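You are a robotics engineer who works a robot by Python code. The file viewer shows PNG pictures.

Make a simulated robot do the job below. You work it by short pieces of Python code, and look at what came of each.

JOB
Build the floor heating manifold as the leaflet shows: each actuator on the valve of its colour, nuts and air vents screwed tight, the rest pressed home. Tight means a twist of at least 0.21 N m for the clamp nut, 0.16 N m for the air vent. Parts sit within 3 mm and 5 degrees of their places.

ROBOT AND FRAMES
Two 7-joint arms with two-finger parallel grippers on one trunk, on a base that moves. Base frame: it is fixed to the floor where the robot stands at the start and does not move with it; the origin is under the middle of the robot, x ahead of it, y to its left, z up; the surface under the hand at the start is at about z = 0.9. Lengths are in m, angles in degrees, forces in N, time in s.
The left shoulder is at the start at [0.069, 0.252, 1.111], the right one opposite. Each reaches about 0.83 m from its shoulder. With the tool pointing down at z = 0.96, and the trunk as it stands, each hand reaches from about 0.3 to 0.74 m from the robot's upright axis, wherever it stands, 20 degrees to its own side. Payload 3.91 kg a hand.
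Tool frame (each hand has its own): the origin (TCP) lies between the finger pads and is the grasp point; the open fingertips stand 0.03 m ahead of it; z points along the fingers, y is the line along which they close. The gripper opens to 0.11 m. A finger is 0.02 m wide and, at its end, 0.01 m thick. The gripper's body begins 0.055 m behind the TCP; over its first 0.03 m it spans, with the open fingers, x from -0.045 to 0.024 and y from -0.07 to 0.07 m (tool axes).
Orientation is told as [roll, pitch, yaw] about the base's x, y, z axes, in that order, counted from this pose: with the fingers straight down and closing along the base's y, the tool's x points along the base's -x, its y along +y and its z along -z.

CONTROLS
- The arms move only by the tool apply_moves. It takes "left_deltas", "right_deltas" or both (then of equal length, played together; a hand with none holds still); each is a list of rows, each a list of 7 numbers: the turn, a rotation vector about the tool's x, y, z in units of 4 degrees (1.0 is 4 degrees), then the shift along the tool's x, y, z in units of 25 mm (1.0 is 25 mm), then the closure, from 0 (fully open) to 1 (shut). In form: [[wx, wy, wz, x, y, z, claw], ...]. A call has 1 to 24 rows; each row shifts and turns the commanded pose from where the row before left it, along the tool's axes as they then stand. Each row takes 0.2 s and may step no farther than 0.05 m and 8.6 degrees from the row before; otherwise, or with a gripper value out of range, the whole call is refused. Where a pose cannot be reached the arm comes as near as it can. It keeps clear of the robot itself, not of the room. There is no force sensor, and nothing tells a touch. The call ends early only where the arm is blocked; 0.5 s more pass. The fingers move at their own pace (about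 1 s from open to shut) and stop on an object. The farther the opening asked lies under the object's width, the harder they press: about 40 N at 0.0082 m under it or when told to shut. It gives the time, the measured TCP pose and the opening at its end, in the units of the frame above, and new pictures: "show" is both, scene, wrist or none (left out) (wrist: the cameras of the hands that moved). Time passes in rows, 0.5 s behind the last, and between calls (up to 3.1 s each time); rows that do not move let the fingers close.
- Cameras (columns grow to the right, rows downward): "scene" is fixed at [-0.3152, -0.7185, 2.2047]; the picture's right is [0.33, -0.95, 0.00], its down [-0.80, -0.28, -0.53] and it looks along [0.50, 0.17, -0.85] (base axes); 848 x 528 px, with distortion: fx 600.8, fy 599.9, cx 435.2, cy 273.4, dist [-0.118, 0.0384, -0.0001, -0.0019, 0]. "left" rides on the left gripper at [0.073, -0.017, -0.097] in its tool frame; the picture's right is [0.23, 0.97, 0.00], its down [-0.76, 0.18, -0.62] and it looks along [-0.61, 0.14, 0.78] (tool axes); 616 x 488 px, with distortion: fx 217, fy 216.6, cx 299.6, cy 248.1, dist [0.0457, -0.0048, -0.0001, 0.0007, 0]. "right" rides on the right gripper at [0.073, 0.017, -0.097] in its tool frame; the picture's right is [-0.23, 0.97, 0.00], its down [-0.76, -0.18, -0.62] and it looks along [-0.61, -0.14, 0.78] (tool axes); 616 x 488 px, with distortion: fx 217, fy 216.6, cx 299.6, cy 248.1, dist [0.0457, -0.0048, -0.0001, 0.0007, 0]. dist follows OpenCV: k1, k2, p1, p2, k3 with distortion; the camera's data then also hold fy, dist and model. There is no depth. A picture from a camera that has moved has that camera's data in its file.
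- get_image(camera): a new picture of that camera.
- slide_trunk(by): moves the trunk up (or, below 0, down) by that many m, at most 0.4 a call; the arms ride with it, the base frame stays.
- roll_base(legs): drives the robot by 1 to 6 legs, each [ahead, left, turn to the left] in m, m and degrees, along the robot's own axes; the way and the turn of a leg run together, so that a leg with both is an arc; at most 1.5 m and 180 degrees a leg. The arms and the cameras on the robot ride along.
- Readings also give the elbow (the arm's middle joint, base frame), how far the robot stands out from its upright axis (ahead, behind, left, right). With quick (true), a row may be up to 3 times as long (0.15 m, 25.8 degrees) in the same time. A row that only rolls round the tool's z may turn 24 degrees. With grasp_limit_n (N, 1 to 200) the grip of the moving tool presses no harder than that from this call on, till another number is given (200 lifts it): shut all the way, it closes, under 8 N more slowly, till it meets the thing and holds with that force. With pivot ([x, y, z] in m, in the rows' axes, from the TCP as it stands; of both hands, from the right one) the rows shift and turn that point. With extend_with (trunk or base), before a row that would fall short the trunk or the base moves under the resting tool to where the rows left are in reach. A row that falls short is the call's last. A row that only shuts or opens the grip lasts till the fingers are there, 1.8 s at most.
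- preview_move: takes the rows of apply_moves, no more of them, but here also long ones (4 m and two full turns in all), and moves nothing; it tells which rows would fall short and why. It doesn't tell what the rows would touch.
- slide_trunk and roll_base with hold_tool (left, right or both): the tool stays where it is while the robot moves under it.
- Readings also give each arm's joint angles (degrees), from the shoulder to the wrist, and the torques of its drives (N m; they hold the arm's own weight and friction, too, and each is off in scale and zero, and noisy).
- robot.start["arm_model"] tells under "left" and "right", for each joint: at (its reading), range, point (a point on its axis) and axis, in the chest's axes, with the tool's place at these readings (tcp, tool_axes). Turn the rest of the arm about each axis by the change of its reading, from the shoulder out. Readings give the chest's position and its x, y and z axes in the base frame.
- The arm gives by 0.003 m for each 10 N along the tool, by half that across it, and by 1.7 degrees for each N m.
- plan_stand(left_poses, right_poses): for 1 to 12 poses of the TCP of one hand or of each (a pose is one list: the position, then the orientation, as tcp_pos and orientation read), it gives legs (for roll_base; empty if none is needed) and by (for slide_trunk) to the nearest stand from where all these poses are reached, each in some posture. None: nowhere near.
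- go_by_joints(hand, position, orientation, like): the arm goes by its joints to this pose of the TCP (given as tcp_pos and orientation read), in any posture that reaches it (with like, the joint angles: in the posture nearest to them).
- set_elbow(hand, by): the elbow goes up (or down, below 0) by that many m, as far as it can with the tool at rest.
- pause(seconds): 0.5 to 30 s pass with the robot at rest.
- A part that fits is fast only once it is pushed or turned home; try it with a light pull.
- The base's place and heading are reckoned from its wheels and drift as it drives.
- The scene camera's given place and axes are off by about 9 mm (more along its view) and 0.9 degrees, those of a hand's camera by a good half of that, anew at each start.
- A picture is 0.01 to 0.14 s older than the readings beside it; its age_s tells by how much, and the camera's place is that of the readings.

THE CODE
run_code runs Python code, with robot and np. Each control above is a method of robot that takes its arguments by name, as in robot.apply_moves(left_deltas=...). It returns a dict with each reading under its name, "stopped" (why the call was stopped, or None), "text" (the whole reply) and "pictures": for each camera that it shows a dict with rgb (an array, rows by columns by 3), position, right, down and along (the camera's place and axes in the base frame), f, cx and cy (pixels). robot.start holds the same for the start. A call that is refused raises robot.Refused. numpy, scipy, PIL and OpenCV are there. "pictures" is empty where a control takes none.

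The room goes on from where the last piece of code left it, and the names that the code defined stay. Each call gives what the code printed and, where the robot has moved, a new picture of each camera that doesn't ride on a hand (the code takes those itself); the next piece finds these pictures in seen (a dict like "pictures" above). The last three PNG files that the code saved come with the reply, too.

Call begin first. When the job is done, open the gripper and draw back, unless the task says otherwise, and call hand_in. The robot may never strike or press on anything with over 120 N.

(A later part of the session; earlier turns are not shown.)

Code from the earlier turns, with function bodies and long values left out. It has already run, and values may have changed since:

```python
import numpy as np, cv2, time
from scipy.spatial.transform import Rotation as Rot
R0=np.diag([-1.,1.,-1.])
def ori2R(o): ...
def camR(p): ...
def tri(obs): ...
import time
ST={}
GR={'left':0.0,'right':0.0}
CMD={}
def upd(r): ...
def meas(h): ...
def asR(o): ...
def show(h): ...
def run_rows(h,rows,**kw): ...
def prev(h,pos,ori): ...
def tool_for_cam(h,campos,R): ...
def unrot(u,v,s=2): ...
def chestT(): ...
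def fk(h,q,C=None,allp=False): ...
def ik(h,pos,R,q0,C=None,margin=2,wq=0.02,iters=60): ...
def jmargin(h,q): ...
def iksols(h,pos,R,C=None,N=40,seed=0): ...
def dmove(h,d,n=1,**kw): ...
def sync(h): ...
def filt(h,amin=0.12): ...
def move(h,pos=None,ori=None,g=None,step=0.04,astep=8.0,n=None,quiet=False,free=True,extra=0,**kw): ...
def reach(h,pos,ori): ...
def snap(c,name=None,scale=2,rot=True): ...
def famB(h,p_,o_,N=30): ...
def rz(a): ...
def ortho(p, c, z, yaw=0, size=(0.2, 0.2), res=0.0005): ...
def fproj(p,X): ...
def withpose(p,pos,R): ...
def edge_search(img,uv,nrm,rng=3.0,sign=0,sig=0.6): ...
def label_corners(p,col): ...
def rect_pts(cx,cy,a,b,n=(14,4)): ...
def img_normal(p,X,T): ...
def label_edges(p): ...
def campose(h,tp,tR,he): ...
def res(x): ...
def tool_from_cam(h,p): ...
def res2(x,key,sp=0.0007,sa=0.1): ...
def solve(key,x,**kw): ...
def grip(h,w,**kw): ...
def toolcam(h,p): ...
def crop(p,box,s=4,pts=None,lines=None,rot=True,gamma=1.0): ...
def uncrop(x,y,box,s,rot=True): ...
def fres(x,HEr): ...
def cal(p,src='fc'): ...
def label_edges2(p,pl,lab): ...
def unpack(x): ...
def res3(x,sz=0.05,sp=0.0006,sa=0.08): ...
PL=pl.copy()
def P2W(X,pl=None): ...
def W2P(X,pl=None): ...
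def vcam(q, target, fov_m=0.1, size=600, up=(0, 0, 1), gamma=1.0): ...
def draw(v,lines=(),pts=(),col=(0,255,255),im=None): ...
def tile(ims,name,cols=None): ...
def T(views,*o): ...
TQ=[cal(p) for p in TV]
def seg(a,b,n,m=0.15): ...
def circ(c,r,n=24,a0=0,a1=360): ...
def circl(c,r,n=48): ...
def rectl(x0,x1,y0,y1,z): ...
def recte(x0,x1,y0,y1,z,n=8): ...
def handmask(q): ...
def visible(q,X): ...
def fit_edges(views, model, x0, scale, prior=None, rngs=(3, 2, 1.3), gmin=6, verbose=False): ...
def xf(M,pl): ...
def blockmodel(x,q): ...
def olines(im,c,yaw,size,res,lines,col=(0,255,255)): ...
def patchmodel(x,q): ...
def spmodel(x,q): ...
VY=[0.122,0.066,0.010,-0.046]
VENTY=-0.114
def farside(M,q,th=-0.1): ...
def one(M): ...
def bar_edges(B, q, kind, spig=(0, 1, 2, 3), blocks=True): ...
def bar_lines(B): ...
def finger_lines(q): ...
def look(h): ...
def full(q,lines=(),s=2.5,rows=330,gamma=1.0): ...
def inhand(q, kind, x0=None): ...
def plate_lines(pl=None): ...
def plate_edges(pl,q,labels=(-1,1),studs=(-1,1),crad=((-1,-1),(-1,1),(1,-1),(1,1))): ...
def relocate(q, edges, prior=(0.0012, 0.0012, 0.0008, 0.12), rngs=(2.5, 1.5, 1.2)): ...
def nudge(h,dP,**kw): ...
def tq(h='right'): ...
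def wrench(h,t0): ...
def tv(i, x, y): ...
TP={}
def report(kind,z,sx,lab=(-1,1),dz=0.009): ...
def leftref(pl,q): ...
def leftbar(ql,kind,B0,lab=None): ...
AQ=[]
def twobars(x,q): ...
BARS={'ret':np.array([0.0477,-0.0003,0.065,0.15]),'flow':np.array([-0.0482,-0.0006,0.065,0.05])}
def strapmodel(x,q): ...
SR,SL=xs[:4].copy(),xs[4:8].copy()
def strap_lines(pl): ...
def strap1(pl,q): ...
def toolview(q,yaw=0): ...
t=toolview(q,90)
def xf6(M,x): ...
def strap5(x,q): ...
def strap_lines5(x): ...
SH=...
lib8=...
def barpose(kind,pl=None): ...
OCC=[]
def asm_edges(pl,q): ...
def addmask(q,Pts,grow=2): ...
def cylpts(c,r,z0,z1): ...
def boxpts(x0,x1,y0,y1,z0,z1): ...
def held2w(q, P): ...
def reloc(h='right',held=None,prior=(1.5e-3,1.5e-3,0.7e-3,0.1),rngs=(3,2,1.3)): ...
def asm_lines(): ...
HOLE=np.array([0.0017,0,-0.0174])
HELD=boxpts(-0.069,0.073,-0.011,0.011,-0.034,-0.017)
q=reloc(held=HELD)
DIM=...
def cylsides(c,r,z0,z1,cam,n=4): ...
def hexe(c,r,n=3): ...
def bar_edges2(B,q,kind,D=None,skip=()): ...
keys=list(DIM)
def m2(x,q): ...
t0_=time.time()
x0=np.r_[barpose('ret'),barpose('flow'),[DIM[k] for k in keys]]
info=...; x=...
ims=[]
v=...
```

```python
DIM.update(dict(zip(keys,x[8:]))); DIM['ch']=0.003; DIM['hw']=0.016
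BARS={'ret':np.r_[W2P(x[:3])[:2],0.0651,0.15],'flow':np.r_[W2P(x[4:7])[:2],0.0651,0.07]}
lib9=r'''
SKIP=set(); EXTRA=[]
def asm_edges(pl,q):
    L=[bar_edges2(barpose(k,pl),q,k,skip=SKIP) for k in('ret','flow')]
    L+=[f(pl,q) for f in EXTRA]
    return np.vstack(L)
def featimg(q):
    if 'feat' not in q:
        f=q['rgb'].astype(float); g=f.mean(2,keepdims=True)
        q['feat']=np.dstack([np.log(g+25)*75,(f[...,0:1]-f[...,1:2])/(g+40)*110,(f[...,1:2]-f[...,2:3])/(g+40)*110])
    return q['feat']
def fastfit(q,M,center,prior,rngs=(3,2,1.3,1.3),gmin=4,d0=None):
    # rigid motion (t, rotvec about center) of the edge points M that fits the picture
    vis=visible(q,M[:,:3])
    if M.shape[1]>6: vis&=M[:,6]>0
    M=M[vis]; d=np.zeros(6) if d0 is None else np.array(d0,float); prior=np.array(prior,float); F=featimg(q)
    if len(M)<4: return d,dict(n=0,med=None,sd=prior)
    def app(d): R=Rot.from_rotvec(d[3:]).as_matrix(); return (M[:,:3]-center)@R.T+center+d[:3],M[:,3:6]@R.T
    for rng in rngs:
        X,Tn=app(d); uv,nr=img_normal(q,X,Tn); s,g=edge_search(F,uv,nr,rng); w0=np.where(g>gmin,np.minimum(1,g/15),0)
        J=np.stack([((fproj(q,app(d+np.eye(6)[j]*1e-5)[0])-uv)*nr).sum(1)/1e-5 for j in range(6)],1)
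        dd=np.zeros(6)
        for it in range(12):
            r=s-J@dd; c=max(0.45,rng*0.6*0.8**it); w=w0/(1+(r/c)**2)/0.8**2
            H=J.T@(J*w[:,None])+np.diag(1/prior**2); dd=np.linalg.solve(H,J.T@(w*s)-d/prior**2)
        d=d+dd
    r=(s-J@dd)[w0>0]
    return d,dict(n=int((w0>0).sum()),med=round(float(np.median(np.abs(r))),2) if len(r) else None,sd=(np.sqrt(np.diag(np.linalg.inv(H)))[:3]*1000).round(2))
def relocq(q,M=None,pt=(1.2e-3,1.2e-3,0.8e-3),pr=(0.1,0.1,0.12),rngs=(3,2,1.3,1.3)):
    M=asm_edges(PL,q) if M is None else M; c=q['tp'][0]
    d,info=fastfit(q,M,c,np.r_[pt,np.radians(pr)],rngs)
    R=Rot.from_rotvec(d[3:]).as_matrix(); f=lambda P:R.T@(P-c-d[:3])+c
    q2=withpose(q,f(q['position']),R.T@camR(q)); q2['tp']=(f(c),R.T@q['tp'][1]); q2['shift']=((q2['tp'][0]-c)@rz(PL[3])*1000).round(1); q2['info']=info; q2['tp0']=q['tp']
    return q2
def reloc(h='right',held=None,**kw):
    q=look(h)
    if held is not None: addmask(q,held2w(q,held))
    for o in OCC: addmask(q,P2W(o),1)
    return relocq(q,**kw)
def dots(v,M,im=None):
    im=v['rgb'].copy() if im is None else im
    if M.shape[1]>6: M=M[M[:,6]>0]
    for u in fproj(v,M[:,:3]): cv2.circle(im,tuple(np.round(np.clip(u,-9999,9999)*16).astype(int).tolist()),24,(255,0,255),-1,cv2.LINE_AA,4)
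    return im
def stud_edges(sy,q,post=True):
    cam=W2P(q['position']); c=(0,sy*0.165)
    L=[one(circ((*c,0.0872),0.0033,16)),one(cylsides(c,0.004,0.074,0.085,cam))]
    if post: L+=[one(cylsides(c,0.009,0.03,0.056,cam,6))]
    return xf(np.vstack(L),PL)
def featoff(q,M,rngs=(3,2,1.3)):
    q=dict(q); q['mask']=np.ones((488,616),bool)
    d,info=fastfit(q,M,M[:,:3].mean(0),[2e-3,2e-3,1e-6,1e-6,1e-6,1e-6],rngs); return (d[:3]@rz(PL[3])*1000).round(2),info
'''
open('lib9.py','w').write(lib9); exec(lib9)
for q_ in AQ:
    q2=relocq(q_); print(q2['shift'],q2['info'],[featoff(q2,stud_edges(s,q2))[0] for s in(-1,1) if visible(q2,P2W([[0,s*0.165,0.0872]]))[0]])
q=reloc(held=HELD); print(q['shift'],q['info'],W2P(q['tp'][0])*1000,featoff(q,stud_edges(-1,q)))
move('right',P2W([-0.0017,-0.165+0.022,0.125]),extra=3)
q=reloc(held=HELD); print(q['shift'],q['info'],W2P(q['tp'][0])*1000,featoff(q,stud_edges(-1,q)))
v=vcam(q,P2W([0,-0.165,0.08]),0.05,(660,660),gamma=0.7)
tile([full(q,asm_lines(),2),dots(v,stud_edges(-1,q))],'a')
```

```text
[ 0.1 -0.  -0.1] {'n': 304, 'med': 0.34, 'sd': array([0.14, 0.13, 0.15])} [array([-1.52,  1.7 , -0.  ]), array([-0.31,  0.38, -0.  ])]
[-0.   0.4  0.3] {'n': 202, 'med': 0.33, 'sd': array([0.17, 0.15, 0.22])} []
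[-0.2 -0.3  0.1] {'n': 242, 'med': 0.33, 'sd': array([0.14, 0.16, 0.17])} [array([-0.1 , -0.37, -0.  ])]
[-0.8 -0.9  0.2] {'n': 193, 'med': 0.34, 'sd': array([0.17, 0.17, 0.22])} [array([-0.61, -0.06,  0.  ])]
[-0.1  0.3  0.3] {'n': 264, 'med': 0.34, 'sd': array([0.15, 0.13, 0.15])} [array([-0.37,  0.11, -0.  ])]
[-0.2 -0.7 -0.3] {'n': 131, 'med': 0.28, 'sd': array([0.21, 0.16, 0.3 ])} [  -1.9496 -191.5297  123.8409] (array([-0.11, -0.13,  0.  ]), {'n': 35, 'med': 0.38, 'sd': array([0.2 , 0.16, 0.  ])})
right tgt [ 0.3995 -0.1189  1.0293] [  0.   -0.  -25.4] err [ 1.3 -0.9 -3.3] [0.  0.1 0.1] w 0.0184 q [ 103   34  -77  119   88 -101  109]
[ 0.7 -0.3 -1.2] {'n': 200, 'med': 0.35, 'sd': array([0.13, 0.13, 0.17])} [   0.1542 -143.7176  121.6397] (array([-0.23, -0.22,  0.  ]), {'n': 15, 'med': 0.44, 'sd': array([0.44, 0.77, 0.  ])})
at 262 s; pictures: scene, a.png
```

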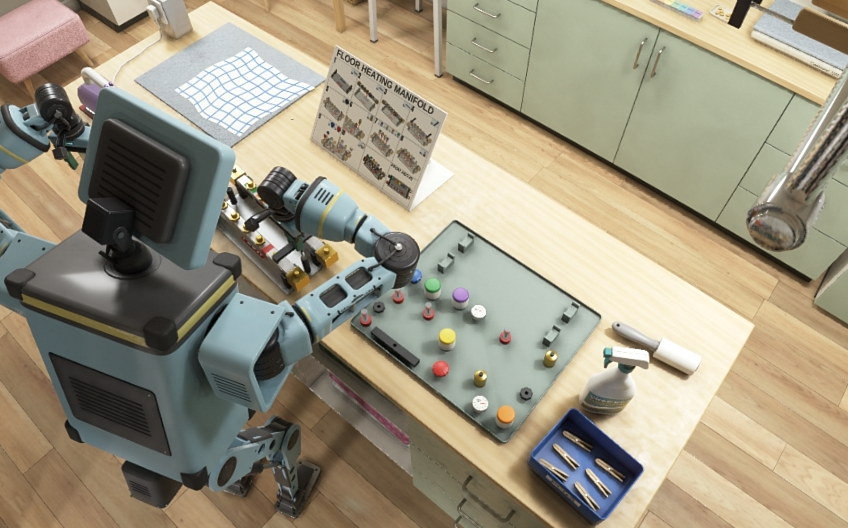

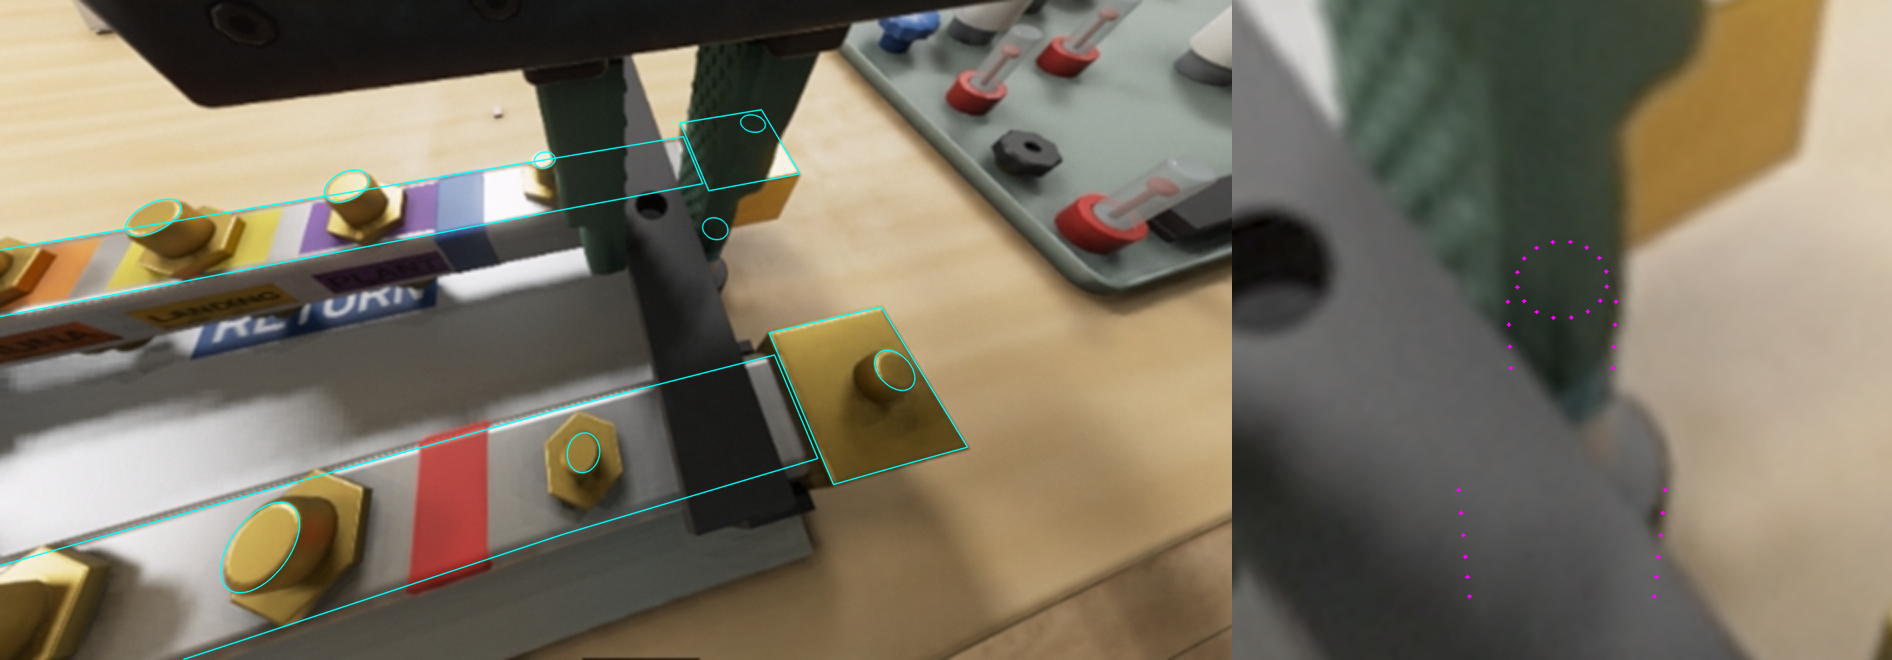

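```python
lib10=r'''
def where(off,held,**kw):
    q=reloc(held=held,**kw); P=W2P(held2w(q,off))*1000
    ang=np.degrees(Rot.from_matrix(rz(PL[3]).T@q['tp'][1]@CMDR().T@rz(PL[3])).as_rotvec())
    return q,P,ang
WANT={}
def CMDR(): return WANT['R']
def step(dP,ang=None,extra=1):
    h='right'; R=CMD[h][1]
    if ang is not None: R=Rot.from_rotvec(rz(PL[3])@np.radians(ang)).as_matrix()@R
    return move(h,CMD[h][0]+rz(PL[3])@np.array(dP,float)/1000,R,quiet=True,free=False,extra=extra,step=0.01)
def servo(tgt,off,held,tol=0.35,n=6,gain=0.8,ztol=1.5):
    for i in range(n):
        q,P,a=where(off,held); e=np.array(tgt)-P
        print(' servo',P.round(1),'ang',a.round(2),q['shift'],q['info']['n'],q['info']['med'])
        if np.hypot(e[0],e[1])<tol and abs(e[2])<ztol: break
        step(np.clip(e,-15,15)*(1 if np.linalg.norm(e)>4 else gain),-0.5*a if np.abs(a).max()>0.25 else None,extra=2)
    return q,P
def descend(tgt,off,held,zend,dz=2.5,fmax=8,t0=None,track_until=-1e9,nmax=30,P=None):
    t0=tq() if t0 is None else t0
    e=np.zeros(2) if P is None else np.array(tgt[:2])-P[:2]
    for i in range(nmax):
        step([0.6*e[0],0.6*e[1],-dz]); q,P,a=where(off,held); F=wrench('right',t0); Fp=F[:3]@rz(PL[3])
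        print(' down',P.round(1),'cmdz',round(W2P(CMD['right'][0])[2]*1000+off[2]*1000,1),'F',Fp.round(1),'ang',a.round(2),q['info']['n'],q['info']['med'])
        e=np.clip(np.array(tgt[:2])-P[:2],-2,2) if P[2]>track_until else np.zeros(2)
        if F[2]<-fmax or P[2]<zend or ST['stopped']: break
    return q,P,F,t0
'''
open('lib10.py','w').write(lib10); exec(lib10)
WANT['R']=ori2R([0,0,PL[3]])
move('right',P2W([-0.0017,-0.143,0.130]),extra=0)
move('right',P2W([-0.0017,-0.165,0.130]),extra=1)
tg=[-0.2,-165.1,101]
q,P=servo(tg,HOLE,HELD)
q,P,F,t0=descend(tg,HOLE,HELD,zend=88,dz=2,fmax=5,P=P)
v=vcam(q,P2W([0,-0.165,P[2]/1000]),0.05,(660,660),gamma=0.6)
tile([full(q,[],2,gamma=0.8),v['rgb']],'a')
```

```text
right tgt [ 0.3995 -0.1189  1.0343] [  0.    0.  -25.3] err [ 1.1 -1.4 -3.8] [0.  0.1 0. ] w 0.0184 q [ 103   34  -76  119   89 -101  109]
right tgt [ 0.39   -0.1388  1.0343] [  0.    0.  -25.3] err [ 0.8  0.5 -2.6] [0.  0.1 0. ] w 0.0184 q [ 103   38  -76  122   90 -101  109]
 servo [   0.5 -165.6  110.6] ang [-0.07  0.1  -0.14] [-0.3 -0.5 -0.4] 184 0.29
 servo [  -0.  -164.5  102.9] ang [-0.1   0.08 -0.14] [-0.6  0.3 -0.3] 179 0.35
 servo [   0.6 -165.   100.3] ang [-0.05  0.12 -0.11] [0.6 0.2 0.2] 177 0.35
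 servo [  -0.2 -165.7  101.4] ang [-0.1   0.08 -0.14] [-0.1 -0.1  0.3] 177 0.33
 servo [  -0.2 -165.7  101.4] ang [-0.1   0.08 -0.14] [-0.1 -0.2  0.3] 177 0.34
 servo [  -0.1 -164.3  101.1] ang [-0.06  0.12 -0.13] [-0.1  0.5 -0.2] 181 0.36
 down [  -0.7 -164.9   98.8] cmdz 99.0 F [-0.9 -0.7 -0.2] ang [-0.08  0.11 -0.11] 178 0.32
 down [  -0.8 -164.9   97.7] cmdz 97.0 F [-0.1 -1.3  0.7] ang [-0.09  0.06 -0.12] 181 0.38
 down [   0.  -165.5   95.4] cmdz 95.0 F [-1.  -1.2 -0.6] ang [-0.06  0.2  -0.08] 171 0.39
 down [  -0.6 -164.9   93.1] cmdz 93.0 F [ 0.5 -0.5 -0.9] ang [-0.06  0.17 -0.07] 170 0.38
 down [   0.1 -165.7   90.7] cmdz 91.0 F [-0.7 -1.2 -0.7] ang [-0.07  0.19 -0.07] 163 0.39
 down [  -0.8 -165.    89.6] cmdz 89.0 F [-0.3 -0.5 -0.9] ang [-0.08  0.11 -0.12] 164 0.43
 down [  -0.7 -165.8   87.4] cmdz 87.0 F [-0.5 -2.8 -0.7] ang [ 0.02  0.11 -0.13] 158 0.38
at 272 s; pictures: scene, a.png
```

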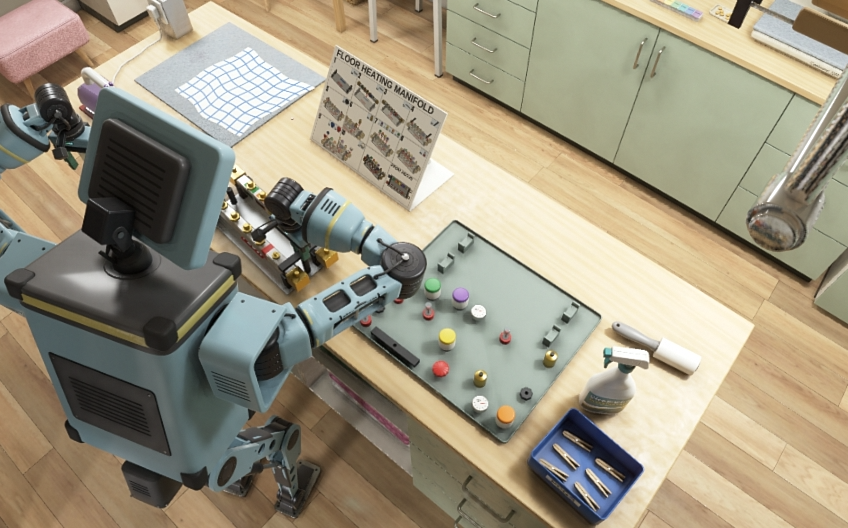

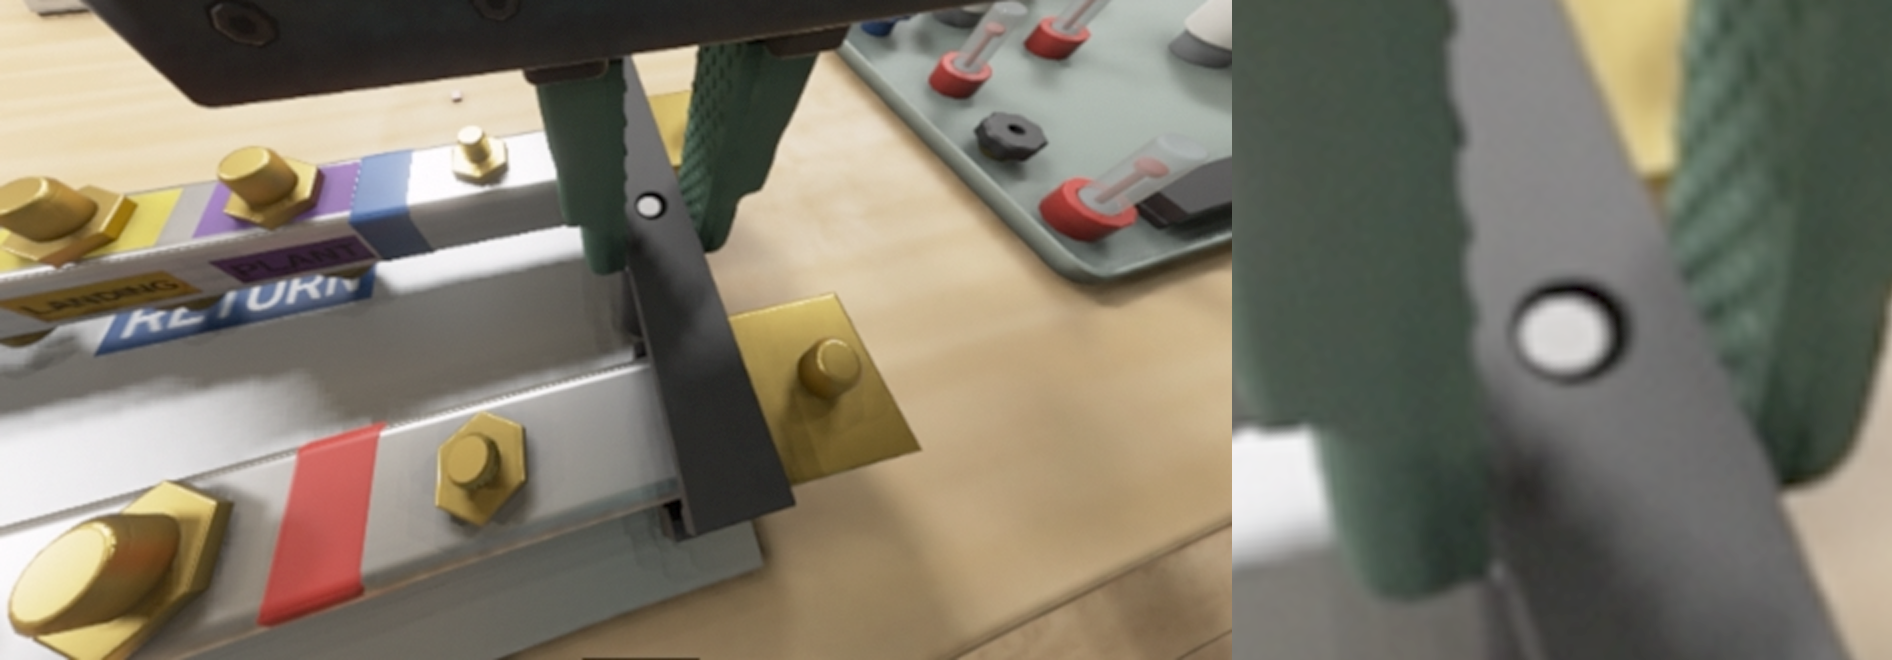

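```python
q,P,F,t0=descend([-0.4,-165.3],HOLE,HELD,zend=60,dz=3,fmax=14,t0=t0,track_until=74)
tile([full(q,[],2,gamma=0.8)],'a')
```

```text
down [   0.  -165.8   84.3] cmdz 84.0 F [-0.3 -3.5 -0.4] ang [ 0.05  0.23 -0.02] 146 0.37
 down [   0.1 -165.7   80.2] cmdz 81.0 F [-0.7 -1.6 -0.2] ang [-0.07  0.2  -0.08] 136 0.32
 down [   0.1 -165.7   77.4] cmdz 78.0 F [-0.6 -1.1 -0.7] ang [-0.04  0.16 -0.07] 137 0.39
 down [  -0.2 -165.3   74.4] cmdz 75.0 F [-0.6 -1.  -0.2] ang [-0.05  0.14 -0.06] 135 0.4
 down [  -0.9 -164.6   72.1] cmdz 72.0 F [-0.9 -0.5 -0.3] ang [-0.1   0.11 -0.1 ] 127 0.4
 down [  -1.  -164.5   71.2] cmdz 69.0 F [-1.3 -0.9 -4.7] ang [ 0.05  0.21 -0.03] 126 0.39
 down [  -0.9 -164.3   71.1] cmdz 66.0 F [ -0.3   1.8 -11.1] ang [-0.01  0.2  -0.  ] 128 0.35
 down [  -0.9 -164.3   71. ] cmdz 63.0 F [ -1.6   1.8 -18.3] ang [ 0.1   0.15 -0.01] 131 0.38
at 276 s; pictures: scene, a.png
```

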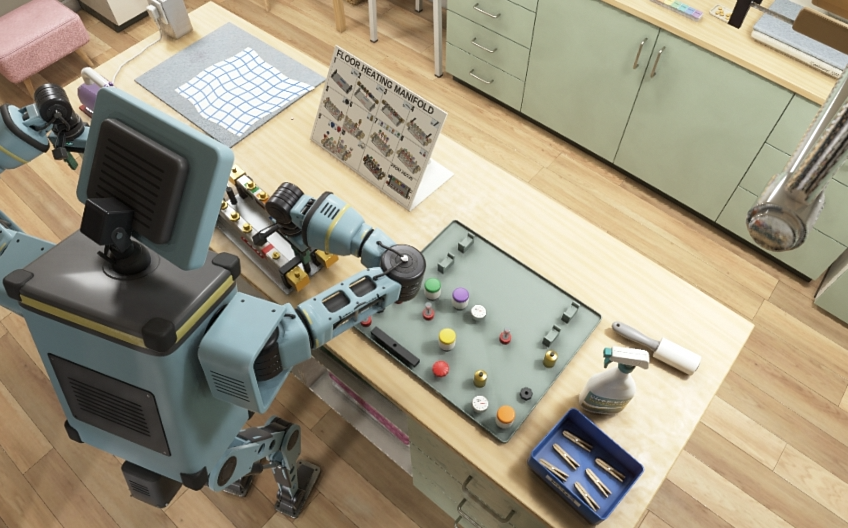

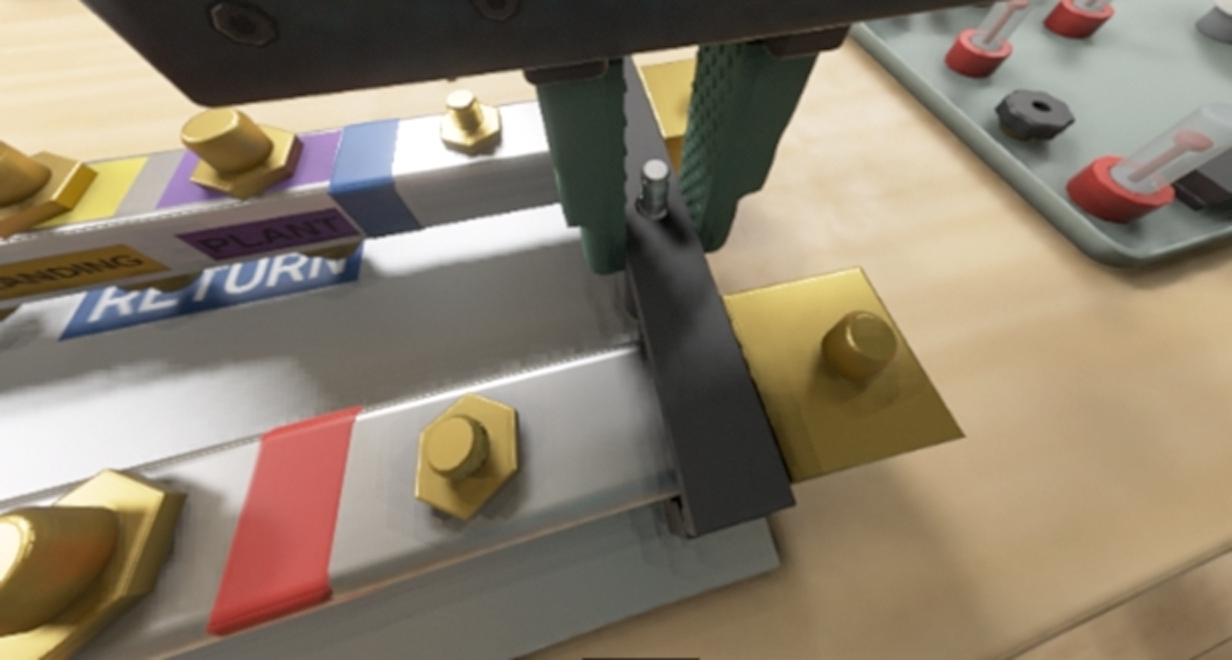

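```python
step([0,0,7.5]); print(wrench('right',t0))
print(grip('right',0.034))
move('right',CMD['right'][0]+[0,0,0.06],step=0.02)
grip('right',0.11)
move('right',P2W([0.0,-0.05,0.16]),[0,0,PL[3]-45],extra=2)
q=reloc(); print(q['shift'],q['info'])
def prof_lines(sy): 
    return [P2W(np.array([[x,sy*0.155,z] for x,z in [(-0.07,0.071),(0.07,0.071),(0.07,0.055),(0.066,0.055),(0.066,0.062),(-0.066,0.062),(-0.066,0.055),(-0.07,0.055),(-0.07,0.071)]]))]
v=vcam(q,P2W([0,-0.165,0.065]),0.19,(1500,560),gamma=0.5)
tile([v['rgb'],draw(v,prof_lines(-1)+asm_lines())],'a',1)
```

```text
[-2.39 -0.84 -3.23 -0.05 -0.09  0.06]
0.0336
right tgt [ 0.3889 -0.1376  1.0522] [  0.    0.  -25.3] err [-1.8 -1.8  1.1] [0.1 0.  0. ] w 0.0336 q [ 106   38  -76  122   93 -101  109]
right tgt [ 0.4408 -0.0356  1.0643] [  0.    0.  -70.3] err [ 3.3 -0.9  0.8] [-0.3 -0.1 -0.3] w 0.1099 q [ 110   19  -79  101   92 -101  153]
[ 0.6 -0.5  0.2] {'n': 220, 'med': 0.31, 'sd': array([0.19, 0.17, 0.2 ])}
at 281 s; pictures: scene, a.png
```

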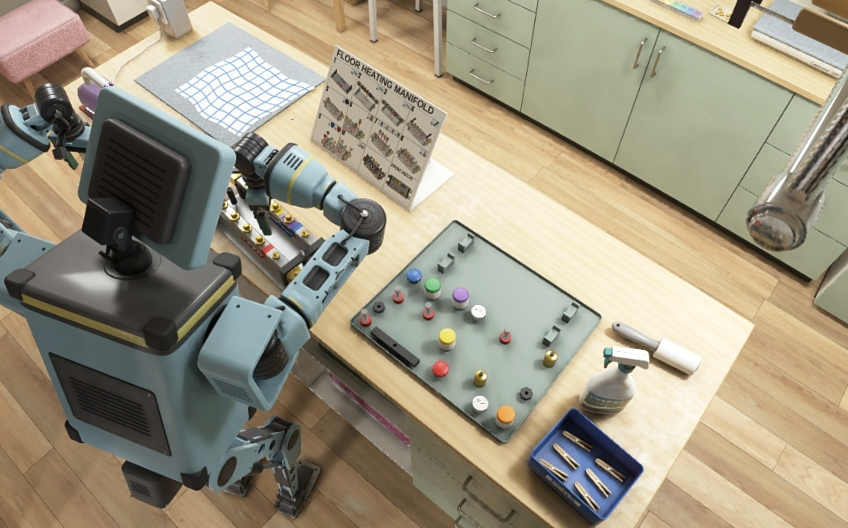

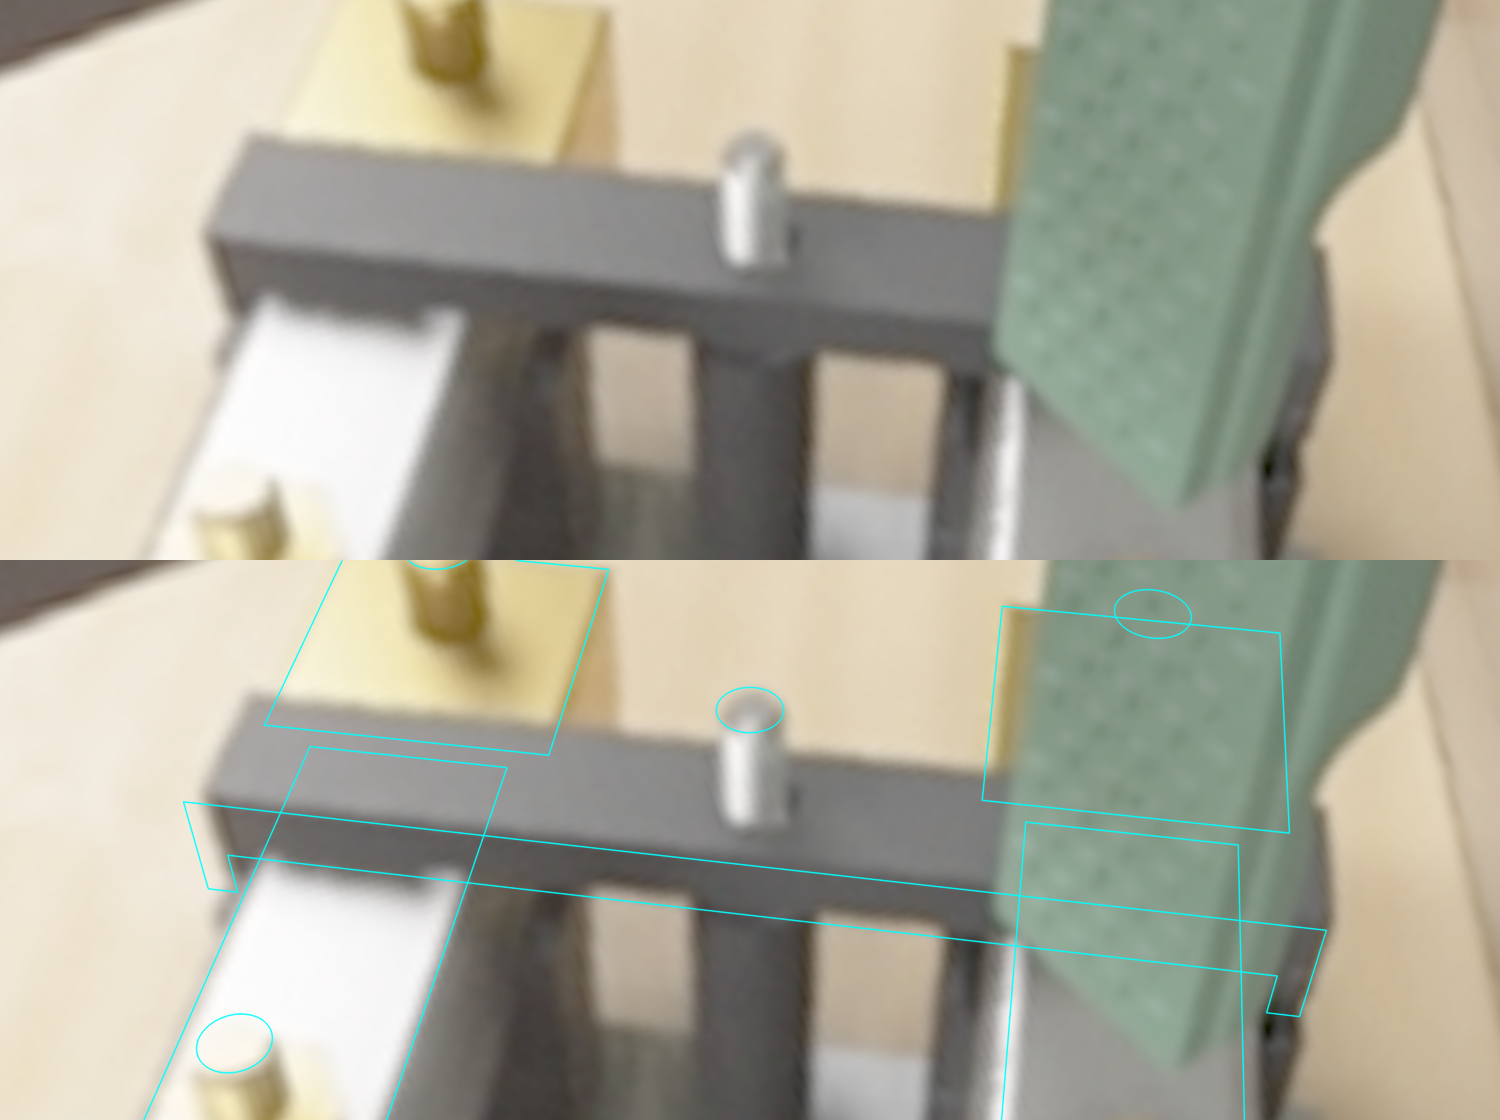

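```python
OCC.append(boxpts(-0.071,0.071,-0.176,-0.154,0.055,0.072))
move('right',[0.40,-0.3,1.07],[0,0,0])
GR['right']=1-0.028/0.11
ys=SL[3]+90
print(reach('right',[*SL[:2],1.0],[0,0,ys]),reach('right',[*SL[:2],0.94],[0,0,ys]))
move('right',[0.32,-0.42,1.06],[0,0,ys])
move('right',[*SL[:2],1.02],[0,0,ys])
move('right',[*SL[:2],0.99],step=0.02,extra=3)
q=look('right'); TQ.append(q)
x,info=fit_edges([q],strap1,SL,[1e-3,1e-3,1e-3,0.2],prior=[2e-3,2e-3,0.5e-3,0.5],gmin=3); print(x-SL,info,'tcp in strap frame',W2P(q['tp'][0],x)*1000)
ims=[]
for q_ in (q,TQ[0],TQ[11],TQ[16]):
    ims.append(olines(ortho(q_,SL[:2],0.912,SL[3],(0.22,0.09),0.00025)[0],SL,SL[3],None,0.00025,[P2W([[xx,-0.1,0],[xx,-0.08,0]],SL) for xx in(-0.02,-0.025,-0.03,-0.035)]))
tile(ims,'b',2)
tile([full(q,strap_lines(x)+finger_lines(q),2,gamma=0.7)],'a')
```

```text
right tgt [ 0.4  -0.3   1.07] [0. 0. 0.] err [0.5 0.6 1.4] [0.2 0.  0.3] w 0.1099 q [ 108   64  -75  122   96 -101   58]
(True, 'every row is in reach') (True, 'every row is in reach')
right tgt [ 0.32 -0.42  1.06] [ 0.   0.  69.2] err [0.4 0.8 1.5] [-0.2 -0.2  0.1] w 0.0278 q [102  92 -71 130  97 -98 -30]
right tgt [ 0.2552 -0.4345  1.02  ] [ 0.   0.  69.2] err [1.1 0.9 1.4] [ 0.  0. -0.] w 0.0278 q [103 106 -80 140  94 -90 -35]
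right tgt [ 0.2552 -0.4345  0.99  ] [ 0.   0.  69.2] err [-1.2  2.9 -0.5] [ 0.   0.1 -0. ] w 0.0278 q [ 99 106 -84 140  88 -85 -35]
[-0.0001 -0.0003 -0.0006  0.1468] {'n': 57, 'med': 0.23} tcp in strap frame [-1.275   1.4414 70.5867]
at 288 s; pictures: scene, b.png, a.png
```

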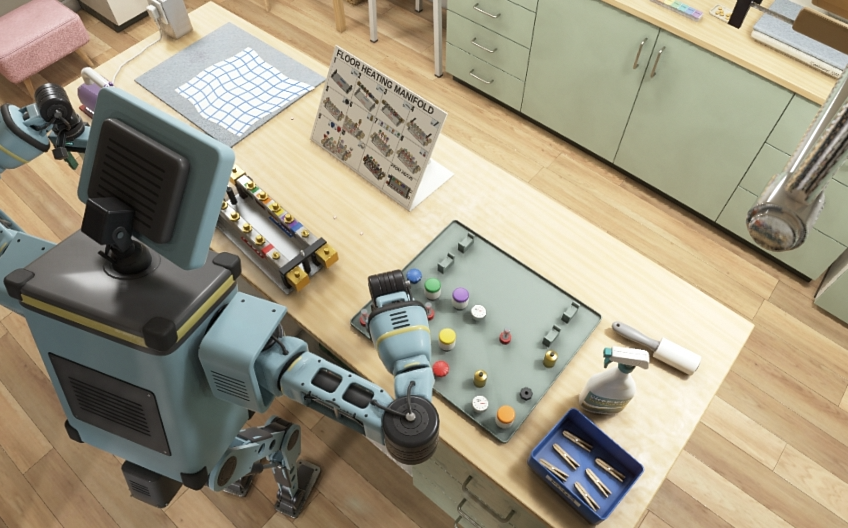

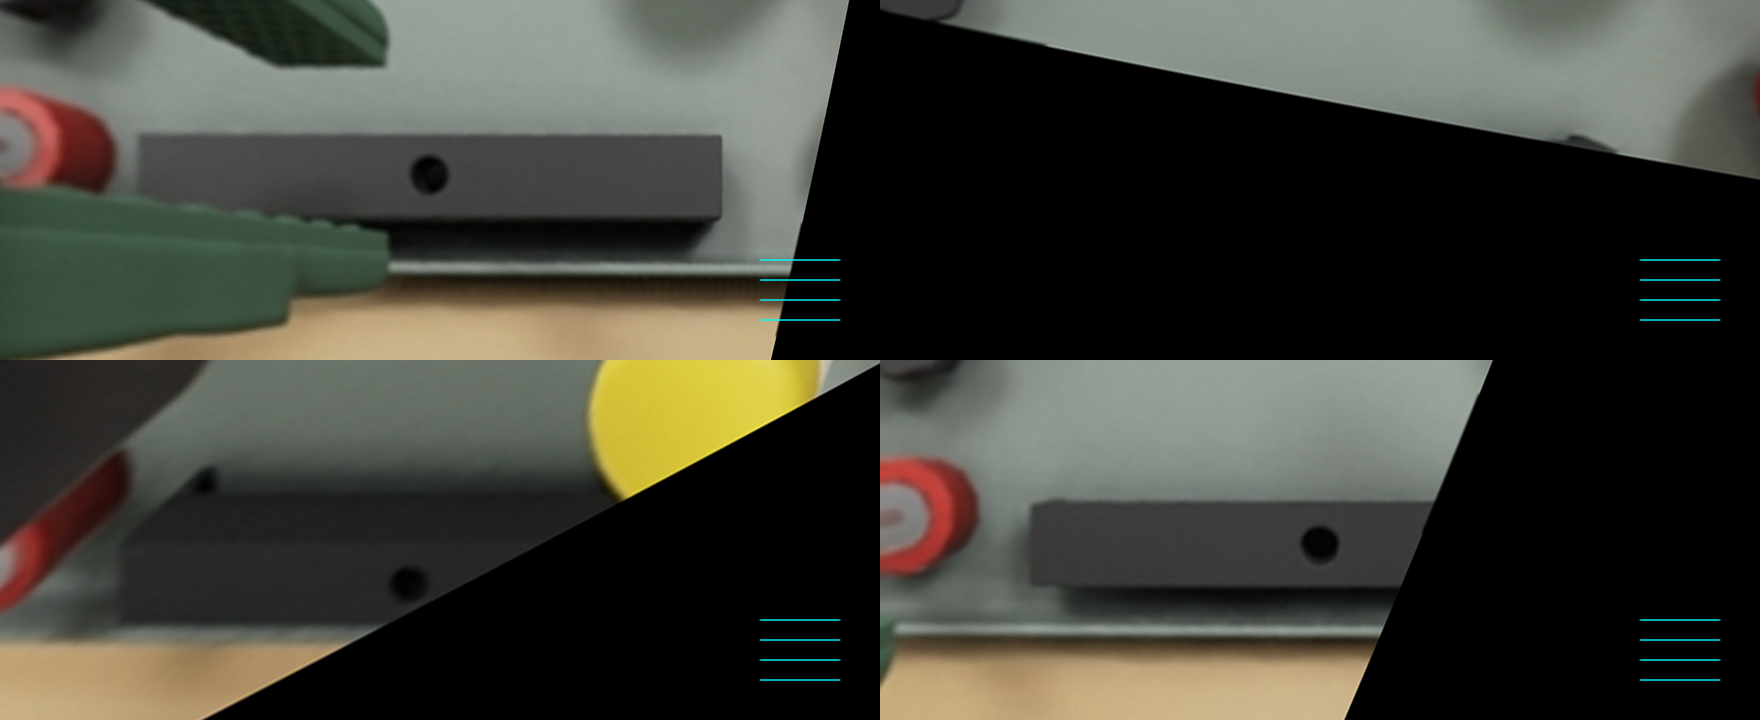

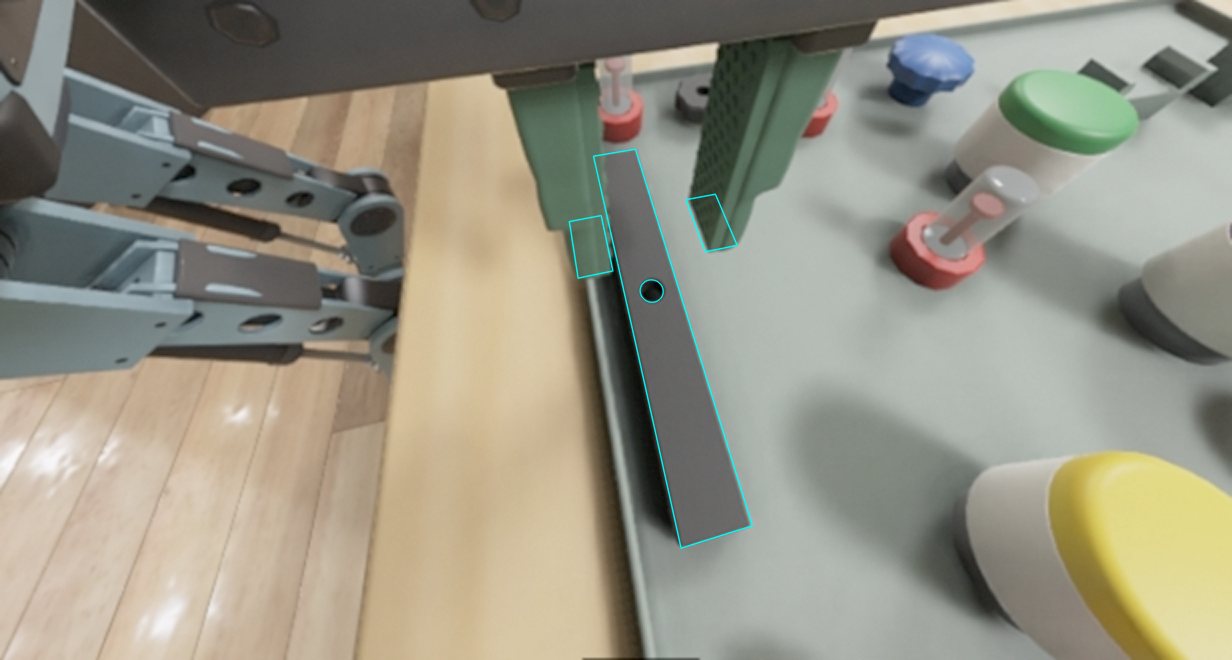

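```python
def strap_servo(S,goal,n=3,tol=0.5):
    for i in range(n):
        q=look('right'); x,info=fit_edges([q],strap1,S,[1e-3,1e-3,1e-3,0.2],prior=[2e-3,2e-3,1e-3,0.5],gmin=3,rngs=(5,3,2,1.3))
        p=W2P(q['tp'][0],x)*1000; e=np.array(goal)-p; print(p.round(1),x,info)
        if np.abs(e[:2]).max()<tol and abs(e[2])<1: break
        if i<n-1: move('right',CMD['right'][0]+rz(S[3])@e/1000*(0.85 if np.linalg.norm(e)<3 else 1),step=0.012,extra=2,quiet=True,free=False)
    return p
strap_servo(SL,[1.2,0,36],n=4); t0=tq()
p=strap_servo(SL,[1.2,0,28],n=3); print(wrench('right',t0))
p=strap_servo(SL,[1.2,0,22.5],n=3); print(wrench('right',t0))
print(grip('right',0))
move('right',CMD['right'][0]+[0,0,0.07],step=0.015,extra=1)
q=look('right')
t=toolview(q,90); SH,info=fit_edges([t],strap5,[0,-p[1]/1000,-p[2]/1000,0,0],[1e-3,1e-3,1e-3,0.2,0.3],prior=[2e-3,2e-3,1e-3,0.5,3],gmin=3,rngs=(5,3,2,1.3)); print(SH,info)
v=vcam(t,[0,-0.03,-0.02],0.09,(700,800),gamma=0.5)
tile([draw(v,strap_lines5(SH))],'a')
```

```text
[-1.3  1.4 70.7] [  0.255   -0.4348   0.9191 -20.6381] {'n': 57, 'med': 0.23}
[ 2.9 -2.6 35.6] [  0.2554  -0.4341   0.9199 -20.8754] {'n': 50, 'med': 0.15}
[ 0.5 -0.1 36.6] [  0.2551  -0.4336   0.9193 -20.9358] {'n': 52, 'med': 0.13}
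[ 1.9 -0.2 36.6] [  0.2547  -0.4337   0.9192 -20.872 ] {'n': 51, 'med': 0.14}
[ 1.9 -0.2 36.6] [  0.2547  -0.4337   0.9192 -20.8563] {'n': 52, 'med': 0.15}
[ 1.8 -0.3 26.9] [  0.2546  -0.4336   0.9202 -20.8861] {'n': 51, 'med': 0.15}
[ 1.9 -0.2 27.9] [  0.255   -0.4339   0.9196 -20.9566] {'n': 51, 'med': 0.17}
[ 0.33  0.44  0.25 -0.03  0.04  0.  ]
[ 1.9 -0.2 27.9] [  0.255   -0.4339   0.9195 -20.9583] {'n': 51, 'med': 0.16}
[ 1.3  0.6 24. ] [  0.2543  -0.4337   0.919  -20.9329] {'n': 51, 'med': 0.13}
[ 1.1  0.5 24. ] [  0.2543  -0.4338   0.9185 -20.9329] {'n': 49, 'med': 0.13}
[-0.28  0.68 -6.01 -0.24  0.15 -0.03]
0.0189
right tgt [ 0.2549 -0.4327  1.0109] [ 0.  -0.  69.2] err [ 2.7  0.9 -1. ] [ 0.1  0.  -0.1] w 0.0186 q [101 106 -82 140  91 -88 -35]
[-0.0004 -0.0005 -0.0241 -0.2047 -1.005 ] {'n': 38, 'med': 0.14}
at 295 s; pictures: scene, a.png
```

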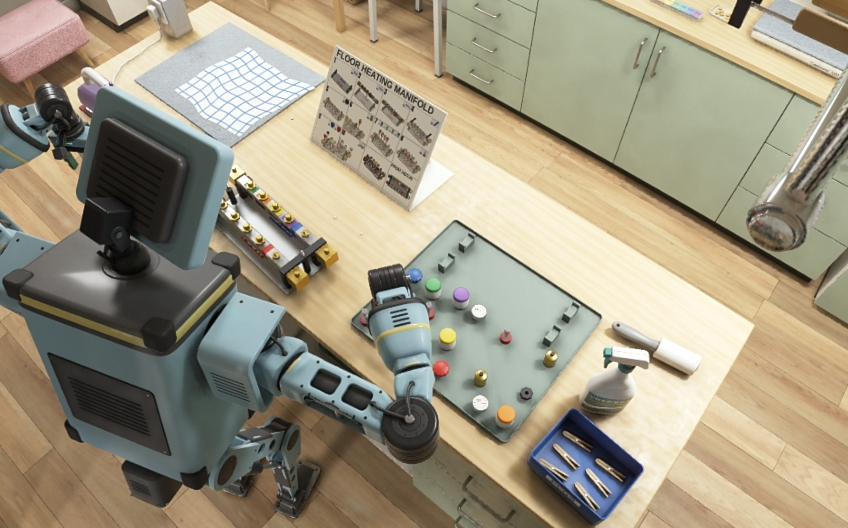

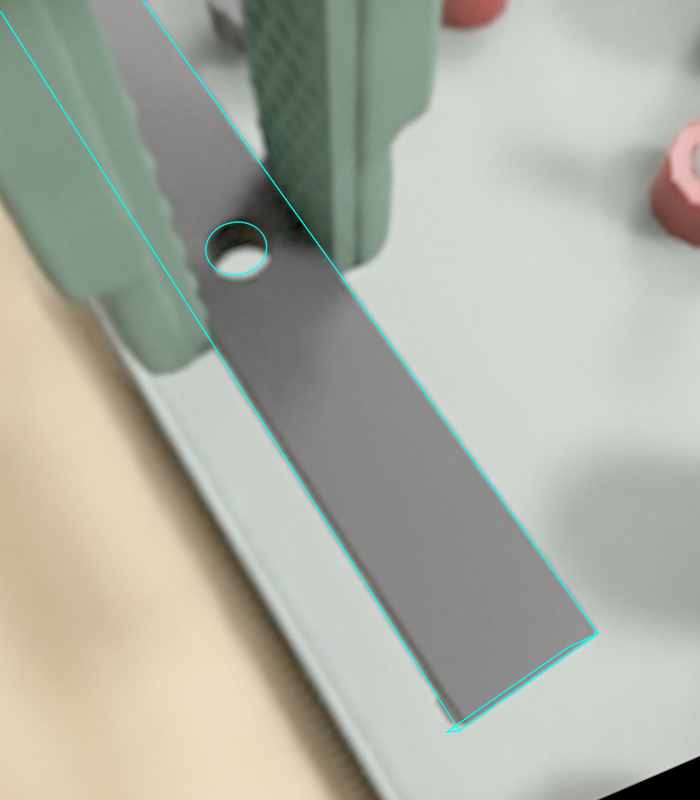

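```python
move('right',[0.33,-0.40,1.07],[0,0,50])
move('right',[0.42,-0.25,1.08],[0,0,0])
ev=np.array([np.sin(np.radians(20)),np.cos(np.radians(20)),0])
for s in (0.12,0.16,0.2):
    print(s)
    for nm,p_,o_ in [('studL',P2W([0,0.165,0.085]),-25),('blueW',P2W([0.048,0.2,0.10]),65),('blueWhi',P2W([0.048,0.2,0.2]),65),('redW',P2W([-0.048,0.2,0.10]),65),('fmC',np.r_[TP['fmC'][:2],0.95],40),('th2',np.r_[TP['th2'][:2],0.95],40),('orange',np.r_[TP['orange'][:2],0.96],40)]:
        ok,tx=reach('right',p_-s*ev,[0,0,o_]); qq,e=ik('right',p_-s*ev,ori2R([0,0,o_]),ST['right_joint angles']); print('  ',nm,ok,'' if ok else tx[30:130],qq.round(0))
```

```text
right tgt [ 0.33 -0.4   1.07] [ 0.  0. 50.] err [-1.6 -4.  -2.5] [ 0.1 -0.1 -0.1] w 0.0186 q [ 105   88  -72  130   98 -100   -8]
right tgt [ 0.42 -0.25  1.08] [0. 0. 0.] err [-0.9  1.4  0. ] [-0.2 -0.1  0.1] w 0.0186 q [ 110   54  -76  118   96 -103   64]
0.12
   studL True  [105.   3. -85.  78.  84. -93.  99.]
   blueW True  [107.  -4. -84.  58.  84. -94.  -4.]
   blueWhi True  [ 116.   -6.  -79.   54.   89. -102.   -5.]
   redW True  [107.  -4. -85.  75.  85. -94.  14.]
   fmC True  [ 96.  86. -86.  49.  96. -82. -78.]
   th2 True  [102. 116. -97.  75.  97. -77. -82.]
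   orange True  [105. 108. -98.  53.  99. -81. -96.]
0.16
   studL True  [105.  11. -85.  88.  84. -94. 102.]
   blueW True  [107.   4. -84.  70.  84. -94.   0.]
   blueWhi True  [ 115.    3.  -78.   67.   90. -103.   -1.]
   redW True  [106.   3. -84.  86.  85. -95.  18.]
   fmC True  [ 97.  79. -87.  28.  97. -83. -91.]
   th2 True  [104. 112. -99.  62.  99. -78. -91.]
   orange True  [ 109.   98. -106.   29.  106.  -82. -111.]
0.2
   studL True  [104.  18. -85.  96.  85. -94. 103.]
   blueW True  [106.  12. -83.  80.  84. -95.   3.]
   blueWhi True  [ 114.   10.  -78.   77.   91. -104.    2.]
   redW True  [105.  10. -84.  95.  85. -96.  20.]
   fmC False ow 4 (row 4: the arm is stretched; short by 0.026 m and 2.0 degrees; no clear posture reaches the la [  97.   68.  -18.    4.   29.  -88. -110.]
   th2 True  [ 107.  105. -103.   45.  102.  -79. -102.]
   orange False ow 4 (row 4: the arm is stretched; short by 0.033 m and 2.0 degrees; no clear posture reaches the la [ 118.   90. -145.   11.  136.  -79. -122.]
at 299 s; pictures: scene
```

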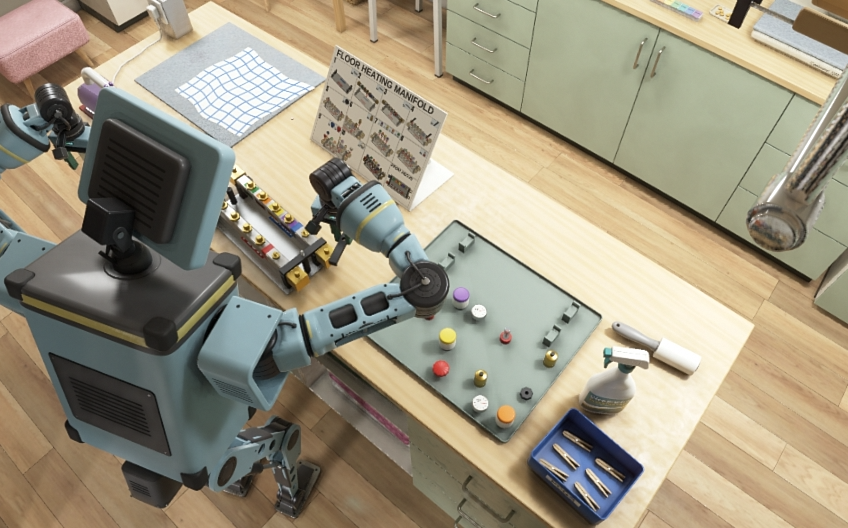

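```python
print(ST['robot x, y, heading'])
r=upd(robot.roll_base(legs=[[float(0.12*ev[0]),float(0.12*ev[1]),0]])); print(r['text'])
sync('left'); sync('right')
HOLE=np.array([-0.0008,0,-0.0241]); HELD=boxpts(-0.072,0.070,-0.011,0.011,-0.041,-0.024)
move('right',P2W([0.0,-0.06,0.17]),[0,0,PL[3]],extra=3)
q=look('right')
tile([full(q,asm_lines(),2)],'a')
```

```text
[0.0016, -0.0016, 0.1]
t: 300.7
left_tcp_pos: [0.4242, 0.5323, 1.1417]
left_orientation: [-0.1, -0.1, 10.1]
left_gripper_width: 0.1099
left_joint angles: [119.7, 78.2, -75.2, 113.8, -78.1, 110.8, -131.9]
left_joint torques: [9.97, -2.31, 8.79, -2.05, 0.17, 0.25, -0.1]
left_elbow: [0.1812, 0.6826, 1.2167]
right_tcp_pos: [0.4611, -0.1353, 1.0798]
right_orientation: [-0.3, -0.1, 0.2]
right_gripper_width: 0.0186
right_joint angles: [109.9, 54.3, -75.4, 118.2, 96.3, -102.7, 64.4]
right_joint torques: [15.39, -0.1, 7.83, -0.4, 0.13, -0.14, 0.0]
right_elbow: [0.3082, -0.3932, 1.1968]
trunk travel left (down, up): [-0.451, 0.063]
robot x, y, heading: [0.0396, 0.1102, -0.2]
stands out: [0.47, 0.28, 0.641, 0.575]
chest position: [0.0684, 0.1123, 1.2]
chest axes: [[0.9367, 0.0003, -0.3501], [-0.0004, 1.0, -0.0003], [0.3501, 0.0005, 0.9367]]
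right tgt [ 0.4365 -0.0447  1.0743] [  0.    0.  -25.3] err [-0.6 -1.5 -1.1] [ 0.3 -0.   0.2] w 0.0186 q [ 110   42  -77  121   97 -101  105]
at 302 s; pictures: scene, a.png
```

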